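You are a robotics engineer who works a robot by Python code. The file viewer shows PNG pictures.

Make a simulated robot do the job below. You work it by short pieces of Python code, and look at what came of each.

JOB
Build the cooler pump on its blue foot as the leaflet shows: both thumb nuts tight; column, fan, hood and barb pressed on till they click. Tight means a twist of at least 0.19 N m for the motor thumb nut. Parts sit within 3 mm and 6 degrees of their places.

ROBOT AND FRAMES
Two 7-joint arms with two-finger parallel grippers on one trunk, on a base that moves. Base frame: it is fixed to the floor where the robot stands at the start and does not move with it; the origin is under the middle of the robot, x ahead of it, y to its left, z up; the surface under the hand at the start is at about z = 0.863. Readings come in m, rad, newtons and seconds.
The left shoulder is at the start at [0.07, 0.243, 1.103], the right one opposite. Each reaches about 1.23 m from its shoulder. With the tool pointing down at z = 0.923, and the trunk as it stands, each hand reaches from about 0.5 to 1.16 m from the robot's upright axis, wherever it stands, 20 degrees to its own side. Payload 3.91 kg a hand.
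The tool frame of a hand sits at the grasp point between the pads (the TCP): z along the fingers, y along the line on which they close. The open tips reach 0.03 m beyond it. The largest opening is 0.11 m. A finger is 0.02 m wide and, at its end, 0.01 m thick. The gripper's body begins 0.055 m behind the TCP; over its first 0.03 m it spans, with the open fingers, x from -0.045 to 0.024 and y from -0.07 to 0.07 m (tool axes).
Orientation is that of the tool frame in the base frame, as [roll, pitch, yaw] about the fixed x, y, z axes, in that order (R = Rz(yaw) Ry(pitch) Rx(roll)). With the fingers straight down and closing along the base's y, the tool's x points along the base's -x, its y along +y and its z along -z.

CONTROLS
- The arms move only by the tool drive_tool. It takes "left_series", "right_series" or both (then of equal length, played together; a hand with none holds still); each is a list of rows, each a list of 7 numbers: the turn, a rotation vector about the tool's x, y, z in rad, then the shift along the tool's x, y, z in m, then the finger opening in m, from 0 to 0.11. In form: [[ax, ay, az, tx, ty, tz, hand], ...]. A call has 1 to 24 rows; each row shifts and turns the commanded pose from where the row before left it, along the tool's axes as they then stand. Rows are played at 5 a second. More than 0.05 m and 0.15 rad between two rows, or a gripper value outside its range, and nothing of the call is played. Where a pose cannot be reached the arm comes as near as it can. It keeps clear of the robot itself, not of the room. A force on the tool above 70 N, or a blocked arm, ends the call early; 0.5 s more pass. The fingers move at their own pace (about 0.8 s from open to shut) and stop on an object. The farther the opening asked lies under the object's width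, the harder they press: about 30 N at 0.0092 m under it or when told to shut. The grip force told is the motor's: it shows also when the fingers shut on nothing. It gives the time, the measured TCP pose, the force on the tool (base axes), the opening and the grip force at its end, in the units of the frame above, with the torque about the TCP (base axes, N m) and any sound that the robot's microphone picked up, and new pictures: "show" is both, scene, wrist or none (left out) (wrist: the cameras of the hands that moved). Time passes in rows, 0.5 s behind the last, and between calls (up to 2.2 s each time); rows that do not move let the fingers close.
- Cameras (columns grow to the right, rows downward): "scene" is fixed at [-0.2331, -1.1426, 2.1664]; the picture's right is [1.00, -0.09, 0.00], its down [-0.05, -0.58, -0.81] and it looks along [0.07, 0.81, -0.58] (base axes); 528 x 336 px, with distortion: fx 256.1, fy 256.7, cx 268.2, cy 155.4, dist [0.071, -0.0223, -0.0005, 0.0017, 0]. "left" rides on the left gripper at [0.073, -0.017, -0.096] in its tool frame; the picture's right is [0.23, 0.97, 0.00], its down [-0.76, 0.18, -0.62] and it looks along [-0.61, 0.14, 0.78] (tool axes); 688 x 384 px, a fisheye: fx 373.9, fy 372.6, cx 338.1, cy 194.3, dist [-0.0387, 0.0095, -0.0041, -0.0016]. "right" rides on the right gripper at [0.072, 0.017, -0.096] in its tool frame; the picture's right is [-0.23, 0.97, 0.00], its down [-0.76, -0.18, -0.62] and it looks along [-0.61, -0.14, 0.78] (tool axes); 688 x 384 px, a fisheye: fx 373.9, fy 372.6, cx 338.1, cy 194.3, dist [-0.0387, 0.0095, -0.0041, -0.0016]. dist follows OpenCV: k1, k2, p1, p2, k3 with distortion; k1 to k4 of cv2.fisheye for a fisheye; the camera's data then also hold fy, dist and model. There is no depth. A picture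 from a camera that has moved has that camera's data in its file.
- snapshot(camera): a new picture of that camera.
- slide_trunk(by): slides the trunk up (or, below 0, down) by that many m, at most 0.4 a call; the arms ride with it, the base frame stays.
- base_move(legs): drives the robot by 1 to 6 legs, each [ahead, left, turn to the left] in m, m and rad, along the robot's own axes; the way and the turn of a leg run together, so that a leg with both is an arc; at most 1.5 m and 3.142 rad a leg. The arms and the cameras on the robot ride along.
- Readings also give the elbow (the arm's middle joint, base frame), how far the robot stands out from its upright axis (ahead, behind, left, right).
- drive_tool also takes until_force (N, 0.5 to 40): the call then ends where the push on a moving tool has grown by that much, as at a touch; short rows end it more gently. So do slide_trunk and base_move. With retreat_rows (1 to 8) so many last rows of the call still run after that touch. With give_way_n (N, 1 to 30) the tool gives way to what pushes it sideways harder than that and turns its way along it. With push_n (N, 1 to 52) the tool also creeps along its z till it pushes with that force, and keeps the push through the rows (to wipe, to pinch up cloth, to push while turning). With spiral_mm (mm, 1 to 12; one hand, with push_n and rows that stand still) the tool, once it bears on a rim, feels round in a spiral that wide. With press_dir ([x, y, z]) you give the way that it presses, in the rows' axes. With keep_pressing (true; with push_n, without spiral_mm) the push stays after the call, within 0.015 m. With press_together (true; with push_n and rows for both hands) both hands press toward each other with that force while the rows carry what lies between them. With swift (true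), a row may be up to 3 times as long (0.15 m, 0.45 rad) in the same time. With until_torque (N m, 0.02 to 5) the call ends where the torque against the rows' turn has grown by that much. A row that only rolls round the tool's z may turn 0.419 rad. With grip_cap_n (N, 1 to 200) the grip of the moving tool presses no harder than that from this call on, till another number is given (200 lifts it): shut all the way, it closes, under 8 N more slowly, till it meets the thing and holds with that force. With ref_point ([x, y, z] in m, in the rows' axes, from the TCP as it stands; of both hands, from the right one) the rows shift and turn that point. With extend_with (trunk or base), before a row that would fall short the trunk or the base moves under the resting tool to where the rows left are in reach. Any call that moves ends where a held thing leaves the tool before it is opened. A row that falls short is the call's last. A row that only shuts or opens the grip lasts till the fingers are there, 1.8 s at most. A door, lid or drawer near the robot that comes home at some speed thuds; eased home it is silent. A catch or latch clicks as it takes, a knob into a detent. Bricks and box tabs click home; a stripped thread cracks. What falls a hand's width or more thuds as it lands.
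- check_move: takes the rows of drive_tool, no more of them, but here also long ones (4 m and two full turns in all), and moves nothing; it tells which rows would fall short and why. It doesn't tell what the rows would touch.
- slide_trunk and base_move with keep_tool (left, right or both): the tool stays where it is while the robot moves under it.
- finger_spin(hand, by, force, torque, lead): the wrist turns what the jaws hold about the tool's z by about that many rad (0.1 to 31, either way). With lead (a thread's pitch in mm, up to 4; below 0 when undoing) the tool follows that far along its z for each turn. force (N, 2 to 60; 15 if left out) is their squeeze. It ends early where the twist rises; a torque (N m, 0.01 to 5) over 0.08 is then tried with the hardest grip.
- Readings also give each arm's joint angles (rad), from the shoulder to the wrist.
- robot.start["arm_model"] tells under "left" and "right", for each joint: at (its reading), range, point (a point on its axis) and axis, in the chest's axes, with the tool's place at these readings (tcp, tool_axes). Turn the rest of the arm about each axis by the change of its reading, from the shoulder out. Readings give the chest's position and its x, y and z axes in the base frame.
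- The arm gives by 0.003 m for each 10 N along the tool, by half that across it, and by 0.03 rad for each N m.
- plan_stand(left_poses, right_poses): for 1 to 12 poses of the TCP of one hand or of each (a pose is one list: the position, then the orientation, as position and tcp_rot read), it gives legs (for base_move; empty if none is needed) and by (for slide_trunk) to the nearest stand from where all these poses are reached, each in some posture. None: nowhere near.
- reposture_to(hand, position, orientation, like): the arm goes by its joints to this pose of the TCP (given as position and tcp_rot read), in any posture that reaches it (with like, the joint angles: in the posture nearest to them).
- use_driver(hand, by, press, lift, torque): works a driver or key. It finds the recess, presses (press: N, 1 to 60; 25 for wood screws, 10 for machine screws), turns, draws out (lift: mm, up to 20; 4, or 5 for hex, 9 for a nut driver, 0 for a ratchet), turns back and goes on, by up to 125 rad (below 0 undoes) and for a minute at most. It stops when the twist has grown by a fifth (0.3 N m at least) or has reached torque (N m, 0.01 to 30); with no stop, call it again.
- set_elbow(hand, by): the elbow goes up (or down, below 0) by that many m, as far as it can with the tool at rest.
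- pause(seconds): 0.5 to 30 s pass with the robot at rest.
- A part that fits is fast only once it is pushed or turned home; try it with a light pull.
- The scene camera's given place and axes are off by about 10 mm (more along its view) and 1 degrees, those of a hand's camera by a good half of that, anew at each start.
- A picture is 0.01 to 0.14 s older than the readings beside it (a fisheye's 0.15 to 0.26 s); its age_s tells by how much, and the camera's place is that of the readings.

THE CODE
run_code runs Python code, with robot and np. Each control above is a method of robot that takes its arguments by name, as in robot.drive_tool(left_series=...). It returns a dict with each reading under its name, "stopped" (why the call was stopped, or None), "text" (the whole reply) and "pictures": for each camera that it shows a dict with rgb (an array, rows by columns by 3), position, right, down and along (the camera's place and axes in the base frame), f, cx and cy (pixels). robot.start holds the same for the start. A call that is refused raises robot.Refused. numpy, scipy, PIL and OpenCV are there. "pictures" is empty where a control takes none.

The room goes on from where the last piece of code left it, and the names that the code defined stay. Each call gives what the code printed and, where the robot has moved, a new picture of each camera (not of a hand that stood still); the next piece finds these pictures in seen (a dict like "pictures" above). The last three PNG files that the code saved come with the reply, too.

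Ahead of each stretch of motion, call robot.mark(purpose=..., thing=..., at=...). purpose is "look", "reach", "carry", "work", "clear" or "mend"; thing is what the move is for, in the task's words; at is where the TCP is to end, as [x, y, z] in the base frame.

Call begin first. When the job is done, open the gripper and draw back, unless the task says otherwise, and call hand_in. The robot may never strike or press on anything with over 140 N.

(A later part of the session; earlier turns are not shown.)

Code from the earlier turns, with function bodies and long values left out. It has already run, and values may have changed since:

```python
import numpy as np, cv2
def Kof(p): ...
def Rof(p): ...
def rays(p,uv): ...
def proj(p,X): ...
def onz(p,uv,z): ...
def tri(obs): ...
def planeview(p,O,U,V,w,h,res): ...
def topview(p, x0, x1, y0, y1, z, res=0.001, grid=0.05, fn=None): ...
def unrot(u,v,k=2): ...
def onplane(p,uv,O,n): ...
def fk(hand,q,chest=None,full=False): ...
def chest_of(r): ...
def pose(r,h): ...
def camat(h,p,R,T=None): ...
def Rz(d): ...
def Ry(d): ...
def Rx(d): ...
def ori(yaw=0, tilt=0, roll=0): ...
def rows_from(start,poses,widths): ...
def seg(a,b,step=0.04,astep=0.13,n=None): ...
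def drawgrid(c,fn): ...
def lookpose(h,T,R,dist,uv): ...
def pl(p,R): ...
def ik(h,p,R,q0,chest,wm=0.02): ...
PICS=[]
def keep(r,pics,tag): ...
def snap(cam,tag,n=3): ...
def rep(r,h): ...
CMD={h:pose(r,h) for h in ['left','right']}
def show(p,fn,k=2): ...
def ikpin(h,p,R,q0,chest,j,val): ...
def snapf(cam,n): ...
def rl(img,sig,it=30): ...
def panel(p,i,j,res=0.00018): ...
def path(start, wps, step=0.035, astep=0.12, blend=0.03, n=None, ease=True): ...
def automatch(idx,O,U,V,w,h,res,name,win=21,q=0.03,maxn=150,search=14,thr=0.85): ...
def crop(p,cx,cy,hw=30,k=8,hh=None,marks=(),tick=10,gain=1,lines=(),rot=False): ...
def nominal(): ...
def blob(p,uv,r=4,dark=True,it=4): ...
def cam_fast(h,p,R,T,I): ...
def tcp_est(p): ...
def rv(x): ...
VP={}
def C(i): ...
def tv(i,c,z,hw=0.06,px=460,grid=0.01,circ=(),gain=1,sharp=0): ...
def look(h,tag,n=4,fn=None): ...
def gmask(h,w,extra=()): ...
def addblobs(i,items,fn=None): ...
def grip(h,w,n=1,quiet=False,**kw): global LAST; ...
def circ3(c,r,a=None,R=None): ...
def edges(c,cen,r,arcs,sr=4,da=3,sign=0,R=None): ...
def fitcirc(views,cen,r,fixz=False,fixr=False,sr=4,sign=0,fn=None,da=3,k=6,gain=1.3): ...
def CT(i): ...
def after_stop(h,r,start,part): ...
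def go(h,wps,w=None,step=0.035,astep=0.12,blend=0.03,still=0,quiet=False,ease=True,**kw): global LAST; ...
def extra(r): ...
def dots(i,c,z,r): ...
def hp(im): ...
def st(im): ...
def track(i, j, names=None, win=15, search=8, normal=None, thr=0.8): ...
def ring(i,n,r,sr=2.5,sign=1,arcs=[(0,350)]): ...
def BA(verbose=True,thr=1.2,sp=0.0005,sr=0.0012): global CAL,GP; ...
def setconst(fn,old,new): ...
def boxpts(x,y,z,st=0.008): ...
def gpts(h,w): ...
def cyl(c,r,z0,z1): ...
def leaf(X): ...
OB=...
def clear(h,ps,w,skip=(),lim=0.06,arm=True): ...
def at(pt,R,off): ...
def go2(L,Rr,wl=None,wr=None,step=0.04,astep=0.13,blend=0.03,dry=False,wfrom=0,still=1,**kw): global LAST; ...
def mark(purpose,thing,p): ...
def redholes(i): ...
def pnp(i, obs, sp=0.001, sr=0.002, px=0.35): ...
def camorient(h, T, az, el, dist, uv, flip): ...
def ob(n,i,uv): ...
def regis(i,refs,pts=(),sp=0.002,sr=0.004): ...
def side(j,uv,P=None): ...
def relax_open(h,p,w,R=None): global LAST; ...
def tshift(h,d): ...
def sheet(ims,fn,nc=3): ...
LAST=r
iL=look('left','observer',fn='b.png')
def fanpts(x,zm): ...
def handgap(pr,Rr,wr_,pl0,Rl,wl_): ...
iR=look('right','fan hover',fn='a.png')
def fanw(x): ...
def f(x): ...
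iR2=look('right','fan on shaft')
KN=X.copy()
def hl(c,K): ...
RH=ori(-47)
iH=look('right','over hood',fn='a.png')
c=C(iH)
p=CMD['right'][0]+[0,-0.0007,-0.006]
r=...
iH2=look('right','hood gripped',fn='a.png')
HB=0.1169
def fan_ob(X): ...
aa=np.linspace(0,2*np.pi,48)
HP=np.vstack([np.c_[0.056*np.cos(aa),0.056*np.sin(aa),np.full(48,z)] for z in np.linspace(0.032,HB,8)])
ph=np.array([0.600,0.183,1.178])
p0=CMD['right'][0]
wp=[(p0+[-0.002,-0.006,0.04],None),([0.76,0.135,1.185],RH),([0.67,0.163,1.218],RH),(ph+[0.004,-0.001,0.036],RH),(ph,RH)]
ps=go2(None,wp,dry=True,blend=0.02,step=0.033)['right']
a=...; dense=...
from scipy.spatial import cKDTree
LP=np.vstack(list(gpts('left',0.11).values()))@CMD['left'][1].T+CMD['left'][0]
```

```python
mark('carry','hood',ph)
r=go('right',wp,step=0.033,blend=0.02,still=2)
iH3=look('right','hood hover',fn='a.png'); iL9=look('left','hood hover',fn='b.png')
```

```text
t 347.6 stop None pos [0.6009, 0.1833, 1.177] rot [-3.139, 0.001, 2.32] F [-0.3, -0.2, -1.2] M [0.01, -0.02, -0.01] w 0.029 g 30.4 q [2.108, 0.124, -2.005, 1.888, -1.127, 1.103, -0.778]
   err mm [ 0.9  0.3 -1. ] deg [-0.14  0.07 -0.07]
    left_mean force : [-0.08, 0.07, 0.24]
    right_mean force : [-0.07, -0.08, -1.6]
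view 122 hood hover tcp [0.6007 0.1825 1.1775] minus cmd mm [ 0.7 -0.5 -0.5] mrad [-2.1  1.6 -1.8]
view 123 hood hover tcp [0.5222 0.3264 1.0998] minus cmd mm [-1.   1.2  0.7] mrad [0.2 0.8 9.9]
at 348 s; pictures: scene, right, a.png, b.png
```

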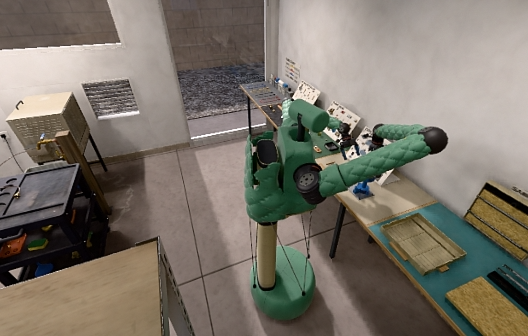

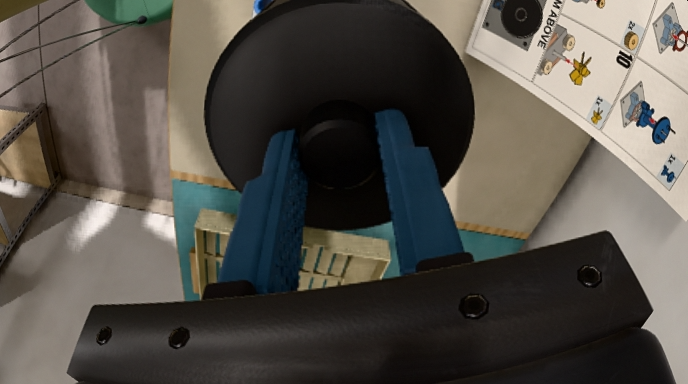

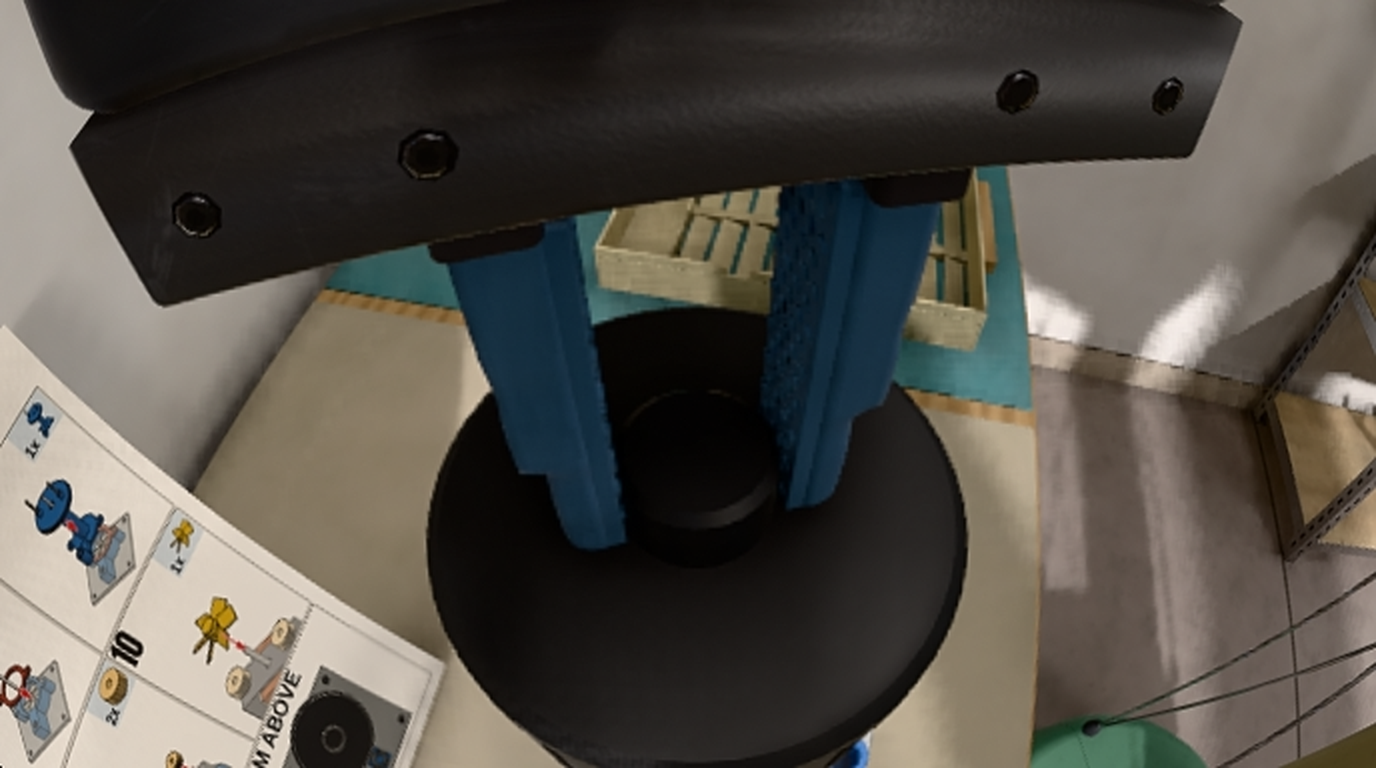

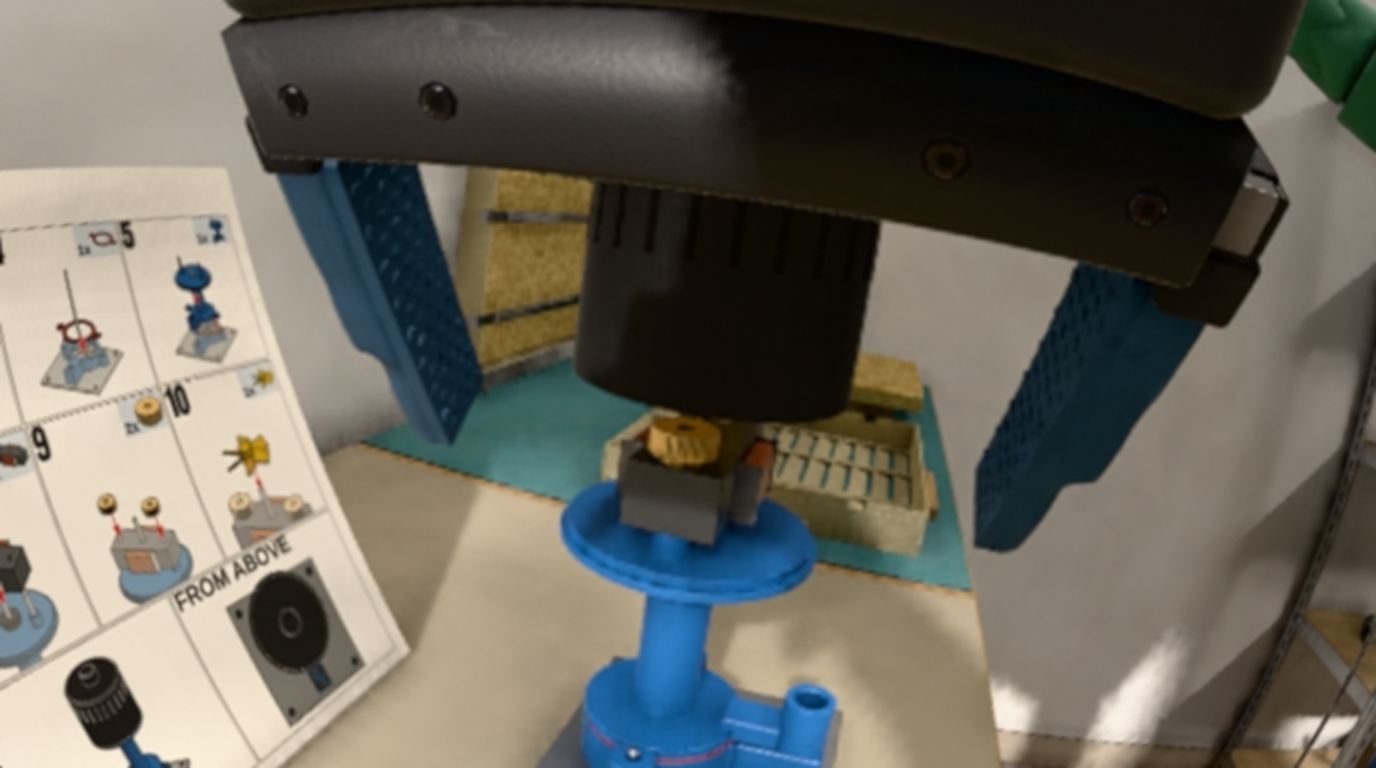

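```python
PICS[iL9]['mask']=gmask('left',0.11); regis(iL9,[iL,5,10,17,53,57,87,98])
PICS[iH3]['mask']=gmask('right',0.029); pR,RR=regis(iH3,[iR,1,19,38]); print(pR,RR[:,2])
xg=fitcirc([(iH2,[(-95,0),(55,85),(190,215)])],[0.8503,0.1705,0.9426],0.056,fixz=True,sr=4)
pg_,Rg_=tcp_est(PICS[iH2]); hb_t=Rg_.T@(np.array([xg[0],xg[1],0.863])-pg_); print('hood bottom in tool',hb_t)
xh=fitcirc([(iH3,[(-95,0),(55,85),(190,215)])],[pR[0],pR[1],pR[2]-0.0372],0.056,fixz=True,sr=4)
print('top in tool now',RR.T@(xh[:3]-pR),'before',Rg_.T@(xg[:3]-pg_))
hb=pR+RR@hb_t; print('hood bottom by right',hb)
xb=fitcirc([(iL9,[(45,85),(130,180)])],hb,0.056,fixz=True,sr=4)
xb2=fitcirc([(iL9,[(45,85),(130,180)])],hb,0.056,fixr=True,sr=4)
xp=fitcirc([(iL9,[(35,90),(135,195)])],[0.599,0.1833,0.9915],0.056,fixz=True,sr=4)
c=C(iL9)
sheet([crop(c,335,160,100,6,hh=100,gain=1.4,lines=[proj(c,circ3(hb,0.056)),proj(c,circ3(hb+[0,0,0.05],0.056)),proj(c,circ3([0.599,0.1833,0.9985],0.052)),proj(c,circ3([0.599,0.1833,0.9915],0.056))],rot=True)],'a.png')
```

```text
83 pnp [-0.9 -1.3  0.3  0.2 -2.7  0.9] res [ 0.1  0.1  0.1 -0.2  0.1  0.1 -0.1 -0.1  0.  -0.   0.1  0.2 -0.2 -0.3  0.   0.1]
54 pnp [-0.4 -0.1  0.3  1.2 -2.  -1.2] res [ 0.1 -0.  -0.  -0.1  0.1  0.   0.1  0.   0.   0.   0.1 -0.   0.   0.1 -0.1 -0.1]
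[0.6003 0.1824 1.1778] [ 0.0004 -0.0009 -1.    ]
circle [0.8497 0.1702 0.9426 0.0561] n [48] rms px 0.6
hood bottom in tool [ 0.0005 -0.0001  0.1168]
circle [0.5999 0.1825 1.1406 0.0561] n [52] rms px 0.68
top in tool now [ 0.0004 -0.0002  0.0372] before [ 0.0005 -0.0003  0.0372]
hood bottom by right [0.6    0.1826 1.0611]
circle [0.5995 0.1823 1.0611 0.0546] n [31] rms px 0.31
circle [0.603  0.1759 1.0594 0.056 ] n [31] rms px 0.31
circle [0.5988 0.1831 0.9915 0.0543] n [40] rms px 0.15
at 348 s; pictures: a.png
```

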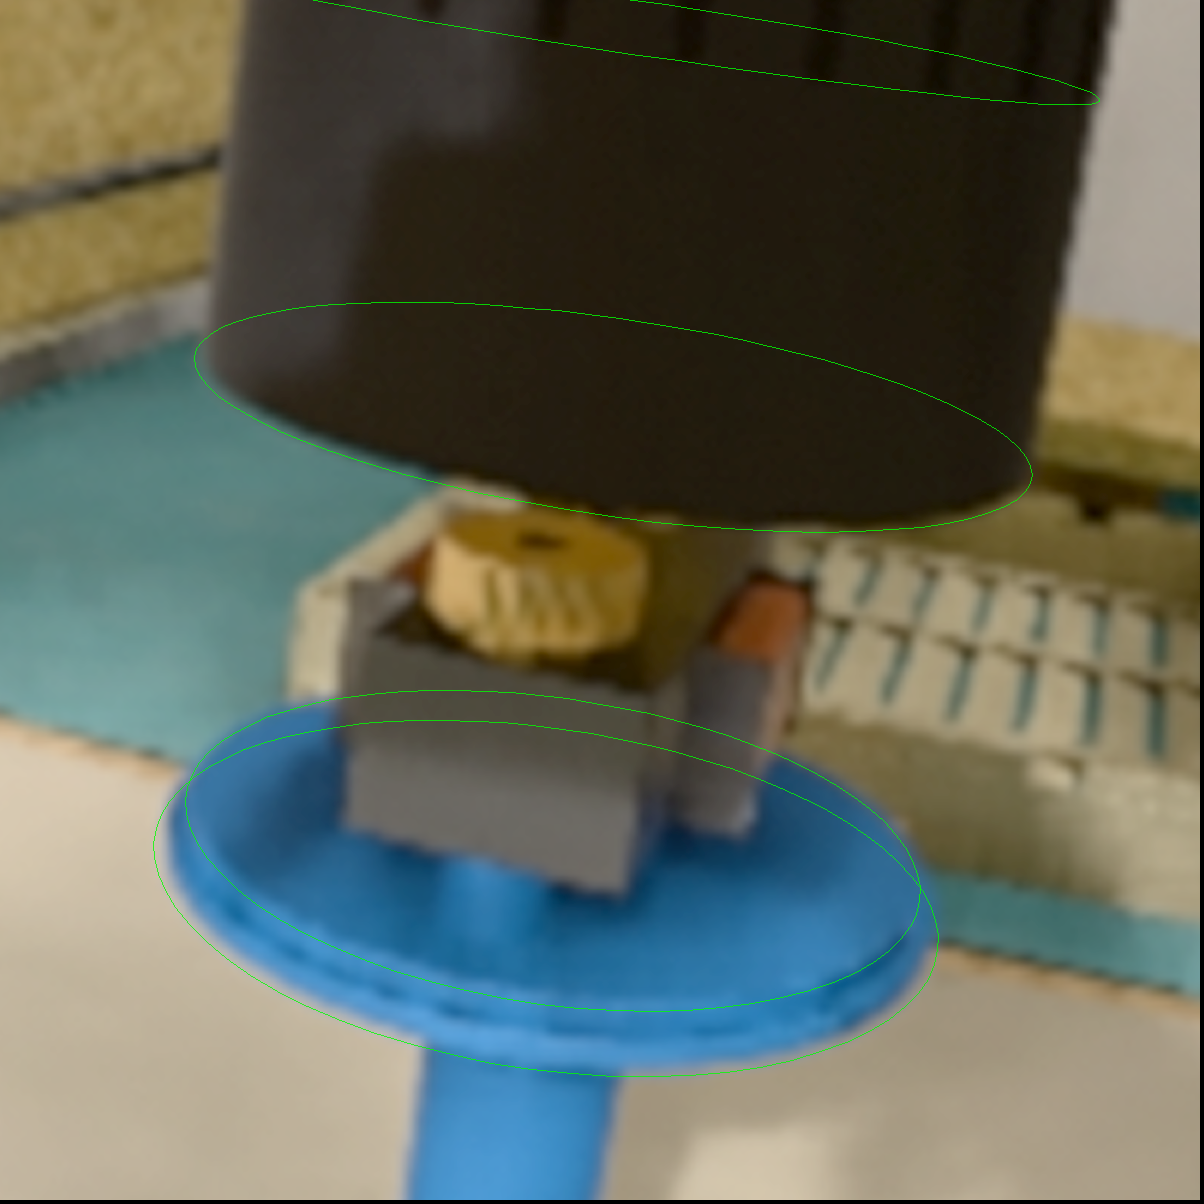

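```python
p0=CMD['right'][0].copy(); d=np.array([-0.0008,0.0008,0])
p2=p0+d+[0,0,0.9935-1.0611]
mark('carry','hood',p2)
r=go('right',[(p0+d+[0,0,-0.008],None),(p2,None)],step=0.005,blend=0.004,still=1,until_force=4)
iH4=look('right','hood down'); iL10=look('left','hood down')
PICS[iL10]['mask']=gmask('left',0.11); regis(iL10,[iL,5,10,17,53,57,87,98])
PICS[iH4]['mask']=gmask('right',0.029); pR,RR=regis(iH4,[iR,1,19,38]); hb=pR+RR@hb_t; print('hood bottom',hb)
c=C(iL10)
sheet([crop(c,335,150,100,6,hh=90,gain=1.4,rot=True)],'a.png')
```

```text
t 351.1 stop stopped in row 15 (right hand): the force on the tool changed by as much as was asked; the commanded pose now lies on the row's line, as far along as the tool got pos [0.5995, 0.1833, 1.1114] rot [-3.139, 0.001, 2.32] F [1.1, -3.6, -3.3] M [-0.04, 0.01, 0.07] w 0.029 g 29.6 q [2.051, 0.091, -2.066, 1.895, -1.206, 1.031, -0.737]
   err mm [ 0.3 -0.5  1. ] deg [-0.14  0.07 -0.07]
    heard : snap
view 124 hood down tcp [0.5989 0.1818 1.1117] minus cmd mm [-0.3 -2.   0.3] mrad [-2.5  1.7 -1.8]
view 125 hood down tcp [0.5223 0.3261 1.1   ] minus cmd mm [-0.9  0.9  0.8] mrad [0.3 0.7 9.8]
83 pnp [-0.2 -1.  -0.4  0.3 -1.6  1.2] res [ 0.  -0.   0.1 -0.2  0.1  0.  -0.1 -0.1  0.1 -0.   0.1  0.2 -0.2 -0.3 -0.   0.1]
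46 pnp [ 1.2  0.4  0.6  1.6  0.5 -0.7] res [-0.  -0.  -0.   0.1  0.  -0.1  0.3  0.2  0.  -0.1  0.1  0.1  0.2  0.2 -0.5 -1.3]
hood bottom [0.5994 0.1824 0.9955]
at 351 s; pictures: scene, right, a.png
```

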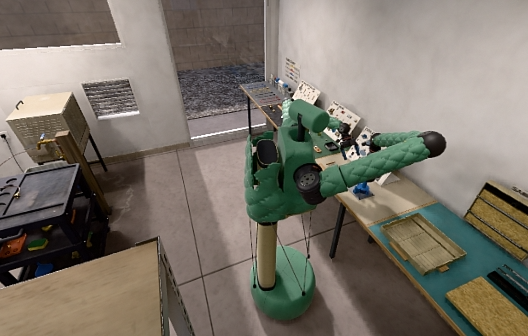

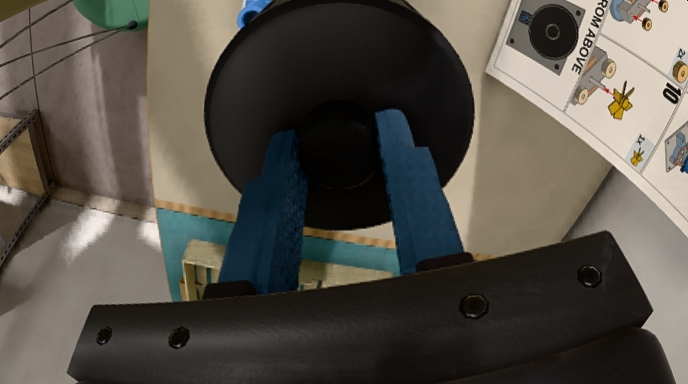

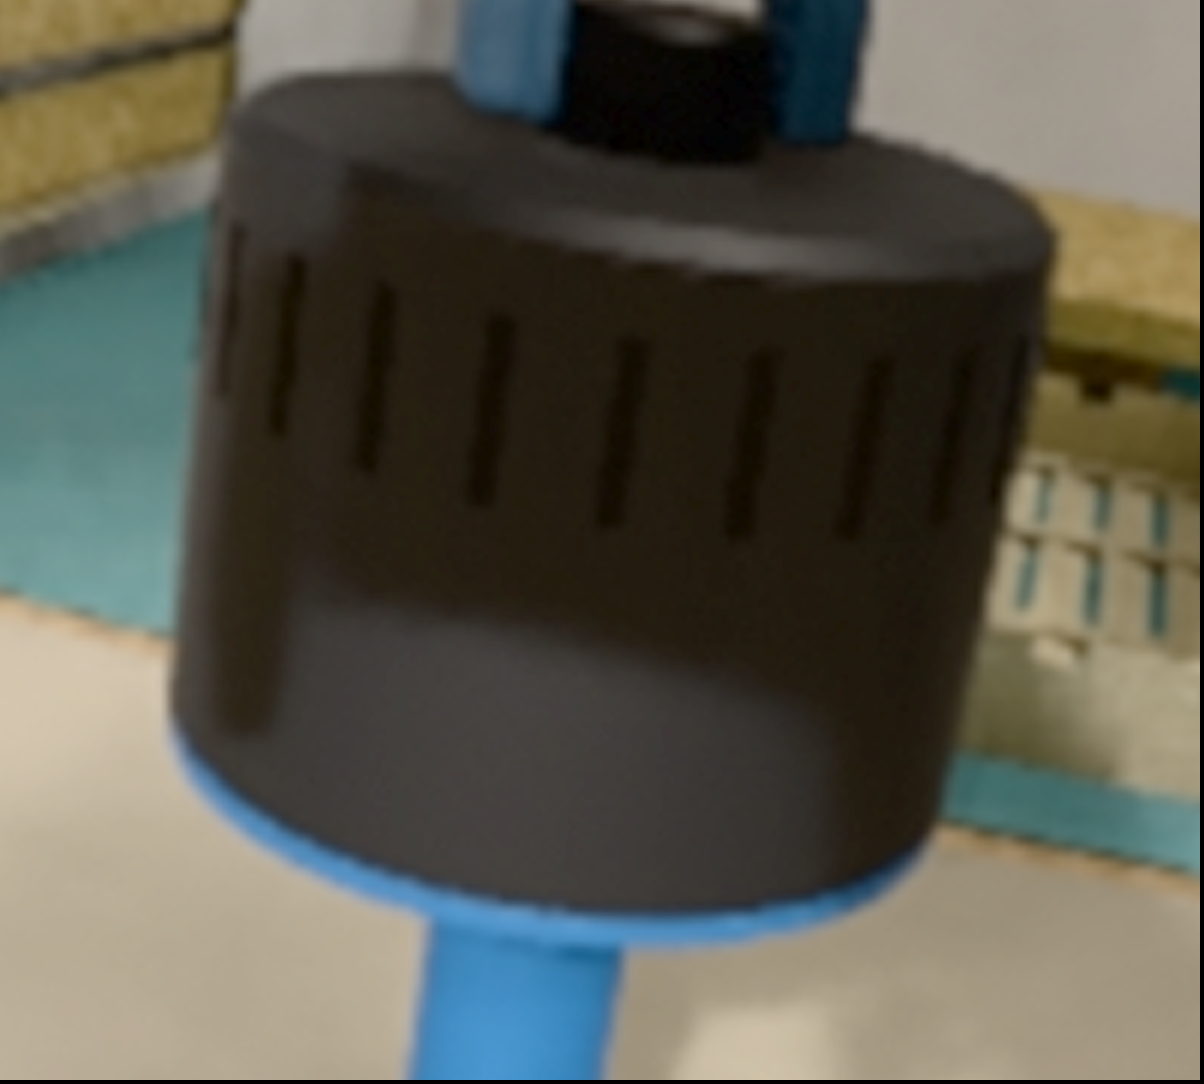

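```python
pseat=CMD['right'][0].copy()+[0.0002,-0.0008,0]; print(pseat)
mark('work','hood',pseat+[0,0,0.002])
r=go('right',[(pseat+[0,0,0.002],None)],step=0.001,ease=False,still=2)
iL11=look('left','hood pulled')
sheet([crop(C(iL10),340,110,75,6,hh=40,gain=1.4,rot=True),crop(C(iL11),340,110,75,6,hh=40,gain=1.4,rot=True)],'a.png')
```

```text
[0.5994 0.183  1.1114]
t 352.2 stop None pos [0.5994, 0.1833, 1.1114] rot [-3.139, 0.001, 2.32] F [4.1, -0.1, -8.8] M [0.03, -0.04, 0.05] w 0.029 g 30.1 q [2.053, 0.093, -2.066, 1.899, -1.208, 1.03, -0.735]
   err mm [ 0.   0.3 -2. ] deg [-0.14  0.07 -0.07]
    left_mean force : [0.08, -0.29, -0.35]
    right_mean force : [3.14, -0.79, -8.87]
view 126 hood pulled tcp [0.5224 0.3262 1.1   ] minus cmd mm [-0.8  1.   0.8] mrad [0.2 0.8 9.8]
at 352 s; pictures: scene, a.png
```

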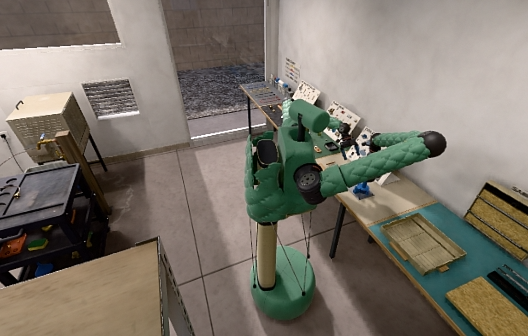

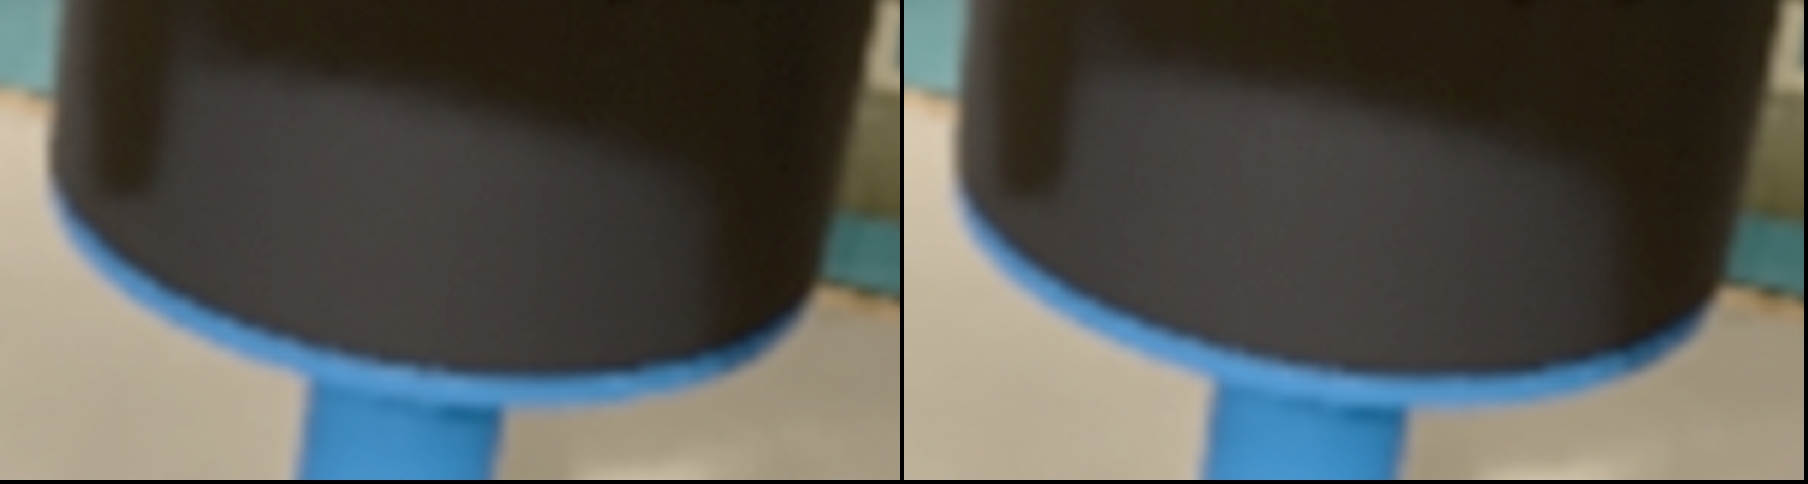

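```python
BT=np.array([0.4116,0.3564,0.9234]); L_=[]
for j in range(len(PICS)):
    if PICS[j]['cam']=='scene': continue
    c=C(j); d=BT-c['position']
    if d@c['along']<0.02: continue
    uv=proj(c,BT-[0,0,0.018])[0]
    if 10<uv[0]<678 and 10<uv[1]<260: L_.append((round(float(np.linalg.norm(d)),3),j,PICS[j]['cam'],uv.round().tolist(),j in VP))
L_.sort(); print(L_[:25])
def bl(c,T): return [proj(c,circ3(T,0.007)),proj(c,circ3(T-[0,0,0.026],0.0115)),proj(c,circ3(T-[0,0,0.034],0.0115))]
sheet([crop(C(j),*uv,40,6,gain=1.3,marks=proj(C(j),np.array([BT,BT-[0,0,0.026],BT-[0,0,0.034]]))) for _,j,_,uv,_ in L_[:6]],'a.png')
SO=np.array([0.534,0.1635,0.9215]); L2=[]
for j in [iL,iR,iR2,103,96]:
    c=C(j); L2.append(crop(c,*proj(c,SO)[0],26,9,gain=1.2,lines=[proj(c,circ3(SO,0.0075)),proj(c,circ3(SO,0.013))]))
sheet(L2,'b.png')
```

```text
[(0.143, 97, 'left', [305.0, 249.0], False), (0.153, 95, 'left', [309.0, 218.0], False), (0.179, 84, 'left', [196.0, 231.0], False), (0.27, 39, 'left', [36.0, 48.0], False), (0.272, 37, 'left', [41.0, 43.0], True), (0.287, 7, 'left', [254.0, 79.0], True), (0.312, 34, 'right', [30.0, 68.0], False), (0.312, 36, 'right', [28.0, 69.0], False), (0.317, 32, 'right', [40.0, 74.0], False), (0.317, 47, 'left', [651.0, 15.0], False), (0.318, 45, 'left', [650.0, 13.0], False), (0.32, 30, 'right', [48.0, 79.0], True), (0.345, 17, 'left', [111.0, 24.0], True), (0.345, 24, 'left', [112.0, 23.0], True), (0.346, 20, 'left', [112.0, 23.0], False), (0.346, 22, 'left', [112.0, 23.0], False), (0.346, 31, 'left', [112.0, 23.0], False), (0.346, 33, 'left', [112.0, 23.0], False), (0.346, 35, 'left', [112.0, 23.0], False), (0.396, 91, 'left', [253.0, 244.0], False), (0.501, 38, 'right', [189.0, 210.0], True), (0.501, 40, 'right', [189.0, 211.0], False), (0.501, 51,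 'right', [189.0, 212.0], True), (0.501, 76, 'right', [189.0, 212.0], True), (0.501, 81, 'right', [189.0, 212.0], True)]
at 352 s; pictures: a.png, b.png
```

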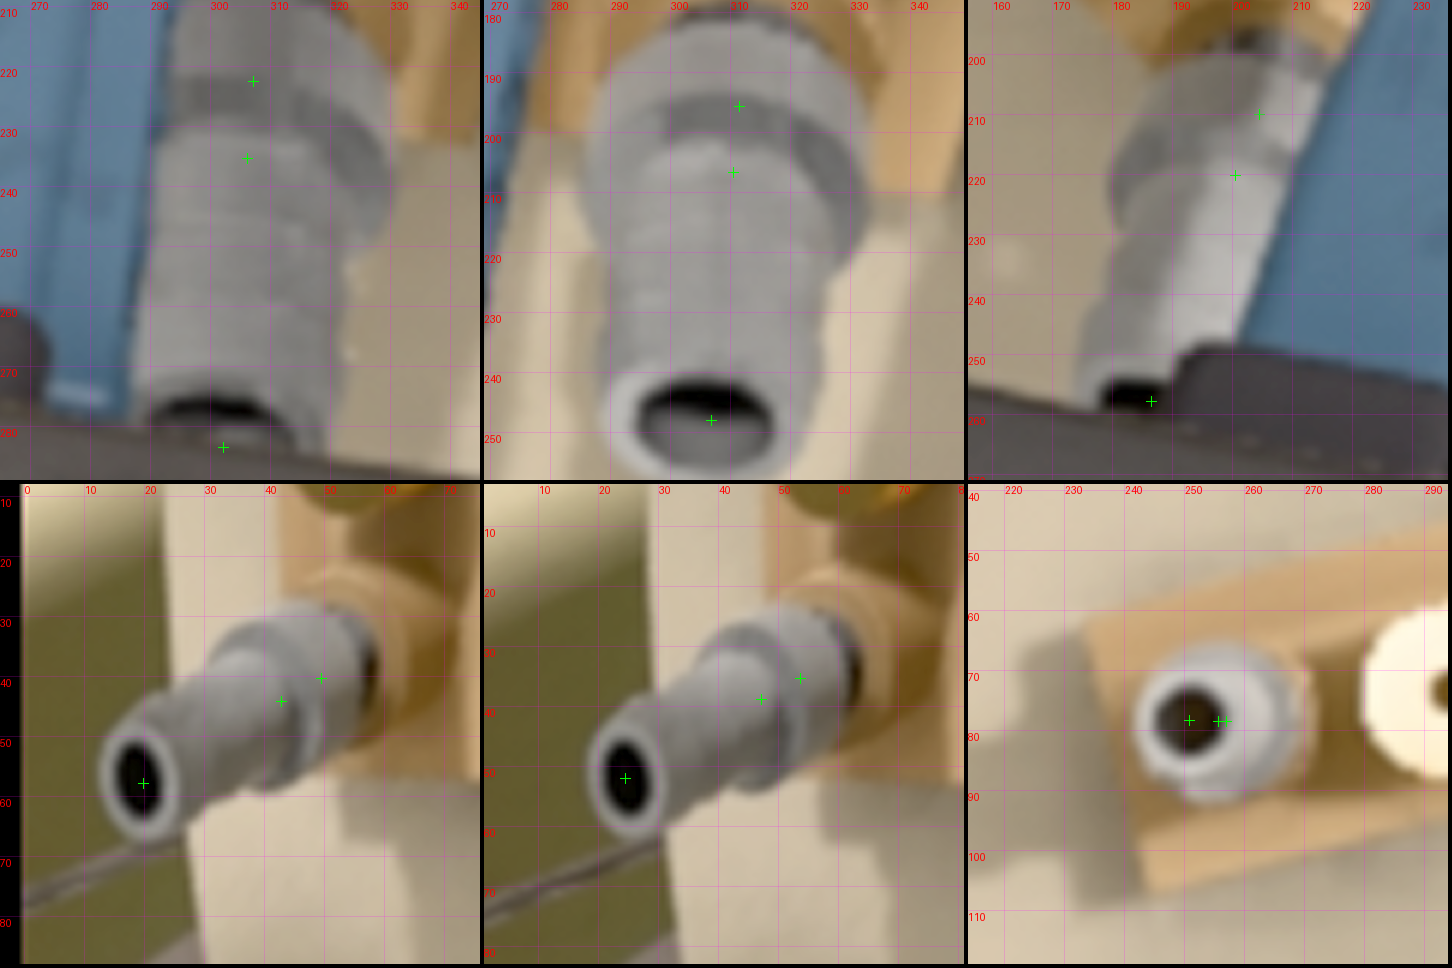

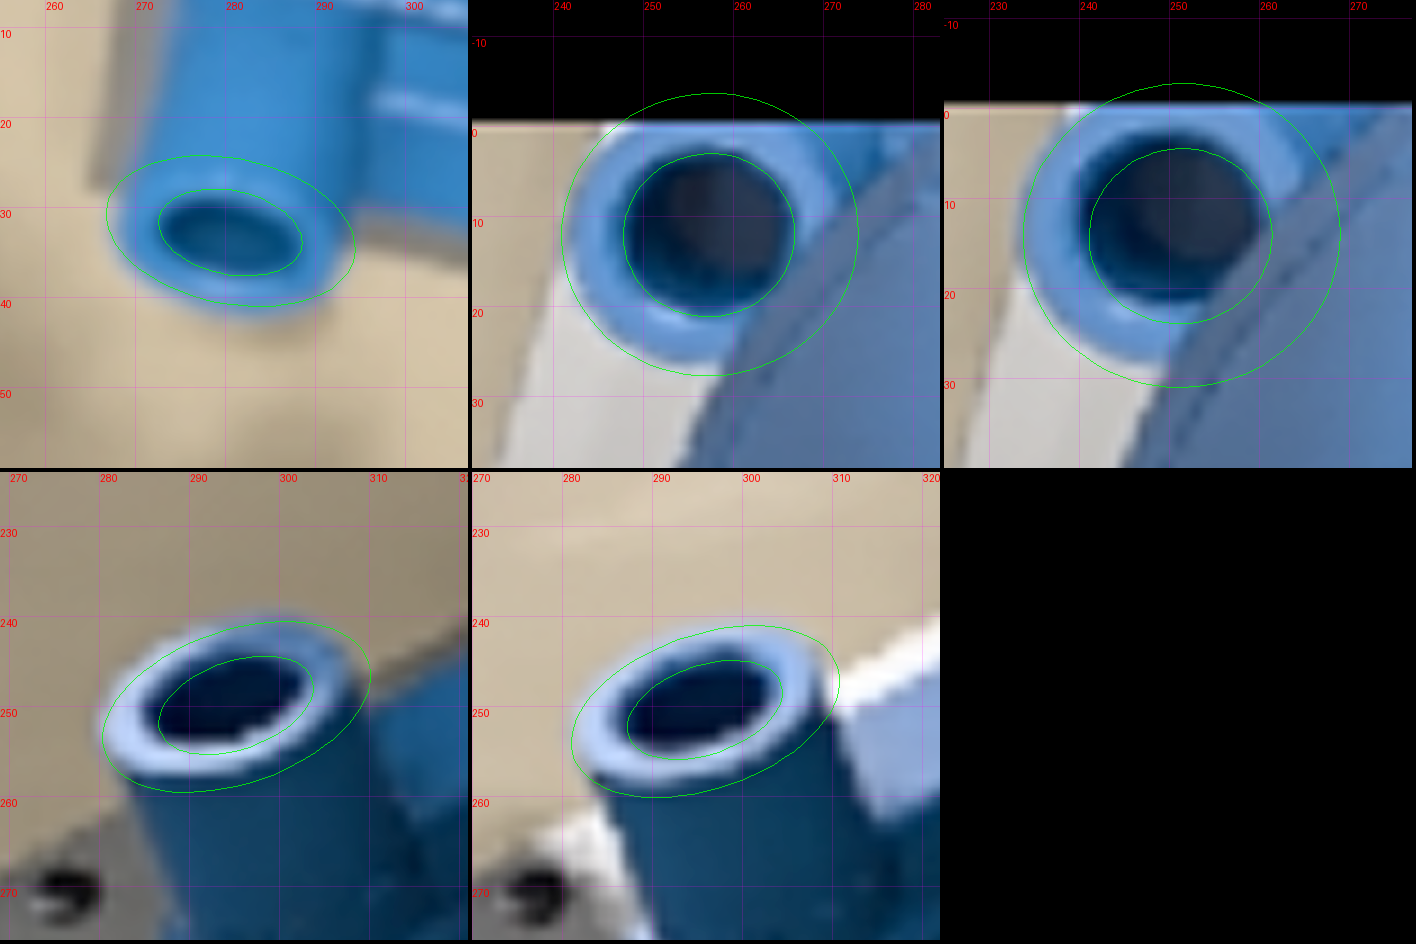

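```python
SO,res=tri([(C(iL),np.array([280.5,33.3])),(C(iR),np.array([257.0,11.3])),(C(103),np.array([293.9,249.2])),(C(96),np.array([294.3,249.3]))]); print(SO,res)
OB['hoodon']=cyl([0.599,0.1833],0.0565,0.990,1.081); OB['knobon']=cyl([0.599,0.1833],0.015,1.08,1.097)
OB['outlet']=cyl(SO[:2],0.0125,0.863,0.9225)
for k in ('fan','nut1','pumpmotor','shaft'): OB.pop(k,None)
GZ=0.020
for yaw,tilt in ((17,42),(25,42),(35,42)):
    RB=ori(yaw,tilt)
    pb=at(BT-[0,0,0.0095],RB,[0,0,GZ]); po=at(SO+[0,0,0.034-0.0095],RB,[0,0,GZ])
    p0=CMD['right'][0]
    wp=[(p0+[-0.002,0,0.03],None),([0.47,0.185,1.10],ori((yaw-47)/2,tilt*0.55)),(pb-0.075*RB[:,2]+[0,0,0.005],RB),(pb-0.032*RB[:,2],RB)]
    print(yaw,tilt,pb,po)
    ps=go2(None,wp,dry=True,blend=0.02,step=0.033)['right']; clear('right',ps,0.045,arm=True); print(len(ps),'gap to left',min(handgap(p,R,0.045,*CMD['left'],0.11) for p,R in ps).round(3))
    rows=rows_from(CMD['right'],ps[:-1]+[(pb,RB),(pb+[0,0,0.06],RB),(po+[-0.03,0,0.04],RB),(po,RB),(po-[0.06,0.02,-0.03],RB)],[0.04]*(len(ps)+4)); print(robot.check_move(right_series=rows)['text'])
    clear('right',[(po+[0,0,0.035],RB),(po,RB)],0.04,arm=True)
```

```text
[0.5334 0.1642 0.9224] [[-0.4, -0.3], [-0.1, -0.0], [0.2, -0.4], [0.4, 0.0]]
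17 42 [0.3988 0.3525 0.9288] [0.5206 0.1603 0.9618]
every row is in reach
right clearances {('fingers', 'hoodon'): (0.0082, 0.2), ('fingers', 'knobon'): (0.0045, 0.02), ('fingers', 'barb'): (0.0155, 0.96), ('fingers', 'table'): (0.0598, 0.96)} q end [ 1.44 -0.3  -1.97  2.01 -2.48  1.68 -1.02]
16 gap to left 0.01
every row is in reach
right clearances {('fingers', 'column'): (0.0056, 0.0), ('fingers', 'hoodon'): (0.0068, 0.0), ('fingers', 'outlet'): (0.0121, 0.8), ('body', 'hoodon'): (0.0286, 0.0), ('body', 'column'): (0.0465, 0.8), ('fingers', 'foot'): (0.0514, 0.8)} q end [ 1.61  0.12 -2.09  2.21 -2.57  1.43 -1.08]
25 42 [0.3995 0.3507 0.9288] [0.5213 0.1585 0.9618]
every row is in reach
right clearances {('fingers', 'hoodon'): (0.0084, 0.23), ('fingers', 'knobon'): (0.0047, 0.02), ('fingers', 'barb'): (0.0155, 0.96), ('fingers', 'table'): (0.0598, 0.96)} q end [ 1.44 -0.25 -1.98  2.05 -2.54  1.6  -1.13]
17 gap to left 0.018
every row is in reach
right clearances {('fingers', 'column'): (0.0035, 0.0), ('fingers', 'hoodon'): (0.0044, 0.0), ('fingers', 'outlet'): (0.0121, 0.8), ('body', 'hoodon'): (0.0278, 0.0), ('body', 'column'): (0.046, 0.8), ('fingers', 'foot'): (0.0497, 0.8)} q end [ 1.54  0.2  -2.04  2.23 -2.65  1.37 -1.27]
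35 42 [0.4006 0.3487 0.9288] [0.5224 0.1565 0.9618]
every row is in reach
right clearances {('fingers', 'hoodon'): (0.0091, 0.23), ('fingers', 'knobon'): (0.0051, 0.02), ('fingers', 'barb'): (0.0155, 0.96), ('fingers', 'table'): (0.0598, 0.96)} q end [ 1.43 -0.19 -1.97  2.08 -2.61  1.49 -1.28]
17 gap to left 0.02
every row is in reach
right clearances {('fingers', 'column'): (0.0007, 0.0), ('fingers', 'hoodon'): (0.0019, 0.0), ('fingers', 'outlet'): (0.0121, 0.8), ('body', 'hoodon'): (0.025, 0.8), ('body', 'column'): (0.0441, 0.8), ('fingers', 'foot'): (0.0476, 0.8)} q end [ 1.41  0.31 -1.93  2.24 -2.7   1.29 -1.56]
at 352 s; pictures: scene
```

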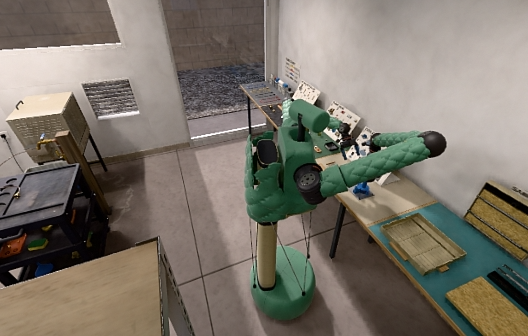

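```python
yaw,tilt=22,44; RB=ori(yaw,tilt)
pb=at(BT-[0,0,0.0095],RB,[0,0,GZ]); p0=CMD['right'][0]
ppre=pb-0.030*RB[:,2]
wp=[(p0+[-0.002,0,0.032],None),([0.465,0.165,1.105],ori(-20,17)),([0.385,0.245,1.015],ori(12,37)),(pb-0.065*RB[:,2]+[0.003,-0.006,0],RB),(ppre,RB)]
ps=go2(None,wp,dry=True,blend=0.02,step=0.033)['right']; clear('right',ps,0.044,arm=True); print(len(ps),'gap to left',min(handgap(p,R,0.045,*CMD['left'],0.11) for p,R in ps).round(3))
# arm-to-arm distance
ch=chest_of(LAST); JL=fk('left',np.array(LAST['left_joint angles']),ch,True)[2]
LA=np.vstack([np.linspace(JL[1],JL[3],15),np.linspace(JL[3],JL[5],15),np.linspace(JL[5],CMD['left'][0],12)])
q=np.array(LAST['right_joint angles']); out=[]
for p,R in ps+[(pb,RB)]:
    q,e,m=ik('right',p,R,q,ch); J=fk('right',q,ch,True)[2]; RA=np.vstack([np.linspace(J[3],J[5],15),np.linspace(J[5],p,12)])
    out.append((cKDTree(LA).query(RA)[0].min().round(3),J[5].round(2).tolist()))
print(out)
clear('right',[(ppre,RB),(pb,RB)],0.044,arm=False)
```

```text
every row is in reach
right clearances {('fingers', 'hoodon'): (0.0103, 0.22), ('fingers', 'knobon'): (0.0045, 0.02), ('fingers', 'barb'): (0.0139, 0.96), ('fingers', 'table'): (0.0576, 0.96)} q end [ 1.44 -0.28 -1.99  2.03 -2.56  1.65 -1.07]
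16 gap to left 0.033
[(np.float64(0.164), [0.6, 0.18, 1.32]), (np.float64(0.158), [0.56, 0.19, 1.33]), (np.float64(0.154), [0.52, 0.19, 1.32]), (np.float64(0.156), [0.48, 0.19, 1.31]), (np.float64(0.164), [0.43, 0.19, 1.29]), (np.float64(0.166), [0.4, 0.19, 1.28]), (np.float64(0.161), [0.37, 0.2, 1.25]), (np.float64(0.16), [0.34, 0.21, 1.23]), (np.float64(0.164), [0.31, 0.21, 1.21]), (np.float64(0.173), [0.29, 0.22, 1.18]), (np.float64(0.181), [0.27, 0.23, 1.16]), (np.float64(0.188), [0.25, 0.25, 1.14]), (np.float64(0.199), [0.24, 0.27, 1.12]), (np.float64(0.206), [0.25, 0.29, 1.1]), (np.float64(0.207), [0.26, 0.29, 1.09]), (np.float64(0.207), [0.26, 0.29, 1.09]), (np.float64(0.207), [0.28, 0.3, 1.06])]
right clearances {('fingers', 'table'): (0.036, 0.75), ('fingers', 'barb'): (0.01, 0.75), ('body', 'barb'): (0.0596, 0.75)} q end [ 2.05  0.09 -2.07  1.9  -1.21  1.03 -0.74]
at 352 s; pictures: scene
```

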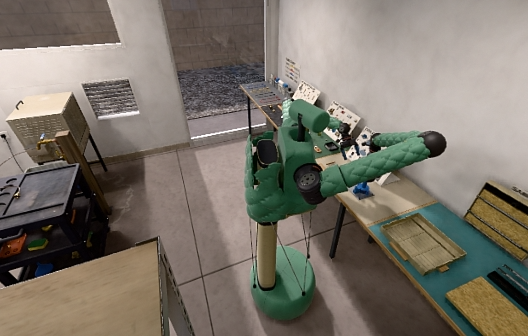

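```python
wp=[(p0+[-0.002,0,0.032],None),([0.470,0.140,1.108],ori(-20,17)),([0.385,0.225,1.015],ori(12,37)),(pb-0.065*RB[:,2]+[0.003,-0.006,0],RB),(ppre,RB)]
ps=go2(None,wp,dry=True,blend=0.02,step=0.033)['right']; clear('right',ps,0.046,arm=True); g=min(handgap(p,R,0.046,*CMD['left'],0.11) for p,R in ps); print(len(ps),'gap to left',g)
assert g>0.045
mark('clear','hood',pseat)
r=relax_open('right',pseat+[0,0,-0.001],0.046)
mark('reach','barb',ppre)
r=go('right',wp,step=0.033,blend=0.02,still=2); print(r['right_elbow'])
iB=look('right','before barb',fn='a.png'); iL12=look('left','hood done',fn='b.png')
```

```text
every row is in reach
right clearances {('fingers', 'hoodon'): (0.0112, 0.22), ('fingers', 'knobon'): (0.0045, 0.02), ('fingers', 'barb'): (0.0147, 0.96), ('fingers', 'table'): (0.0576, 0.96)} q end [ 1.44 -0.28 -1.99  2.03 -2.56  1.65 -1.07]
17 gap to left 0.04327512405565429
Traceback (most recent call last):
  File "code137", line 3, in <module>
    assert g>0.045
           ^^^^^^^
AssertionError
at 352 s; pictures: scene
```

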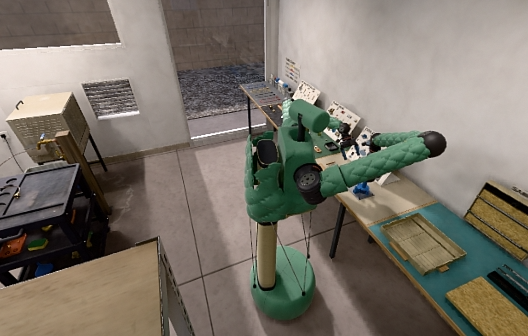

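```python
print([round(float(handgap(p,R,0.046,*CMD['left'],0.11)),3) for p,R in ps])
mark('clear','hood',pseat)
r=relax_open('right',pseat+[0,0,-0.001],0.046)
mark('reach','barb',ppre)
r=go('right',wp,step=0.033,blend=0.02,still=2); print(r['right_elbow'])
iB=look('right','before barb',fn='a.png'); iL12=look('left','hood done',fn='b.png')
```

```text
[0.081, 0.079, 0.07, 0.07, 0.076, 0.074, 0.066, 0.054, 0.043, 0.058, 0.078, 0.085, 0.088, 0.09, 0.085, 0.082, 0.082]
t 353.2 stop None pos [0.5999, 0.1834, 1.1116] rot [3.137, -0.004, 2.319] F [-0.4, 0.1, -0.4] M [0.0, -0.01, -0.02] w 0.0457 g 0.1 q [2.049, 0.096, -2.065, 1.897, -1.21, 1.026, -0.738]
t 357.4 stop None pos [0.3788, 0.3415, 0.9557] rot [3.137, 0.77, -2.756] F [0.1, 0.8, 0.3] M [-0.03, 0.02, 0.01] w 0.0457 g 0.2 q [1.562, -0.321, -2.035, 2.059, -2.485, 1.585, -0.956]
   err mm [-0.6 -1.9  5.8] deg [ 0.22 -0.04  0.28]
    left_mean force : [-0.02, -0.26, -0.11]
    right_mean force : [-0.04, -0.07, -0.11]
[0.5754, -0.0395, 1.2989]
view 127 before barb tcp [0.379  0.3418 0.9549] minus cmd mm [-0.4 -1.6  5. ] mrad [ 4.4 -1.5  3.8]
view 128 hood done tcp [0.5213 0.3266 1.0997] minus cmd mm [-1.9  1.4  0.5] mrad [0.2 0.6 9.9]
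at 357 s; pictures: scene, right, a.png, b.png
```

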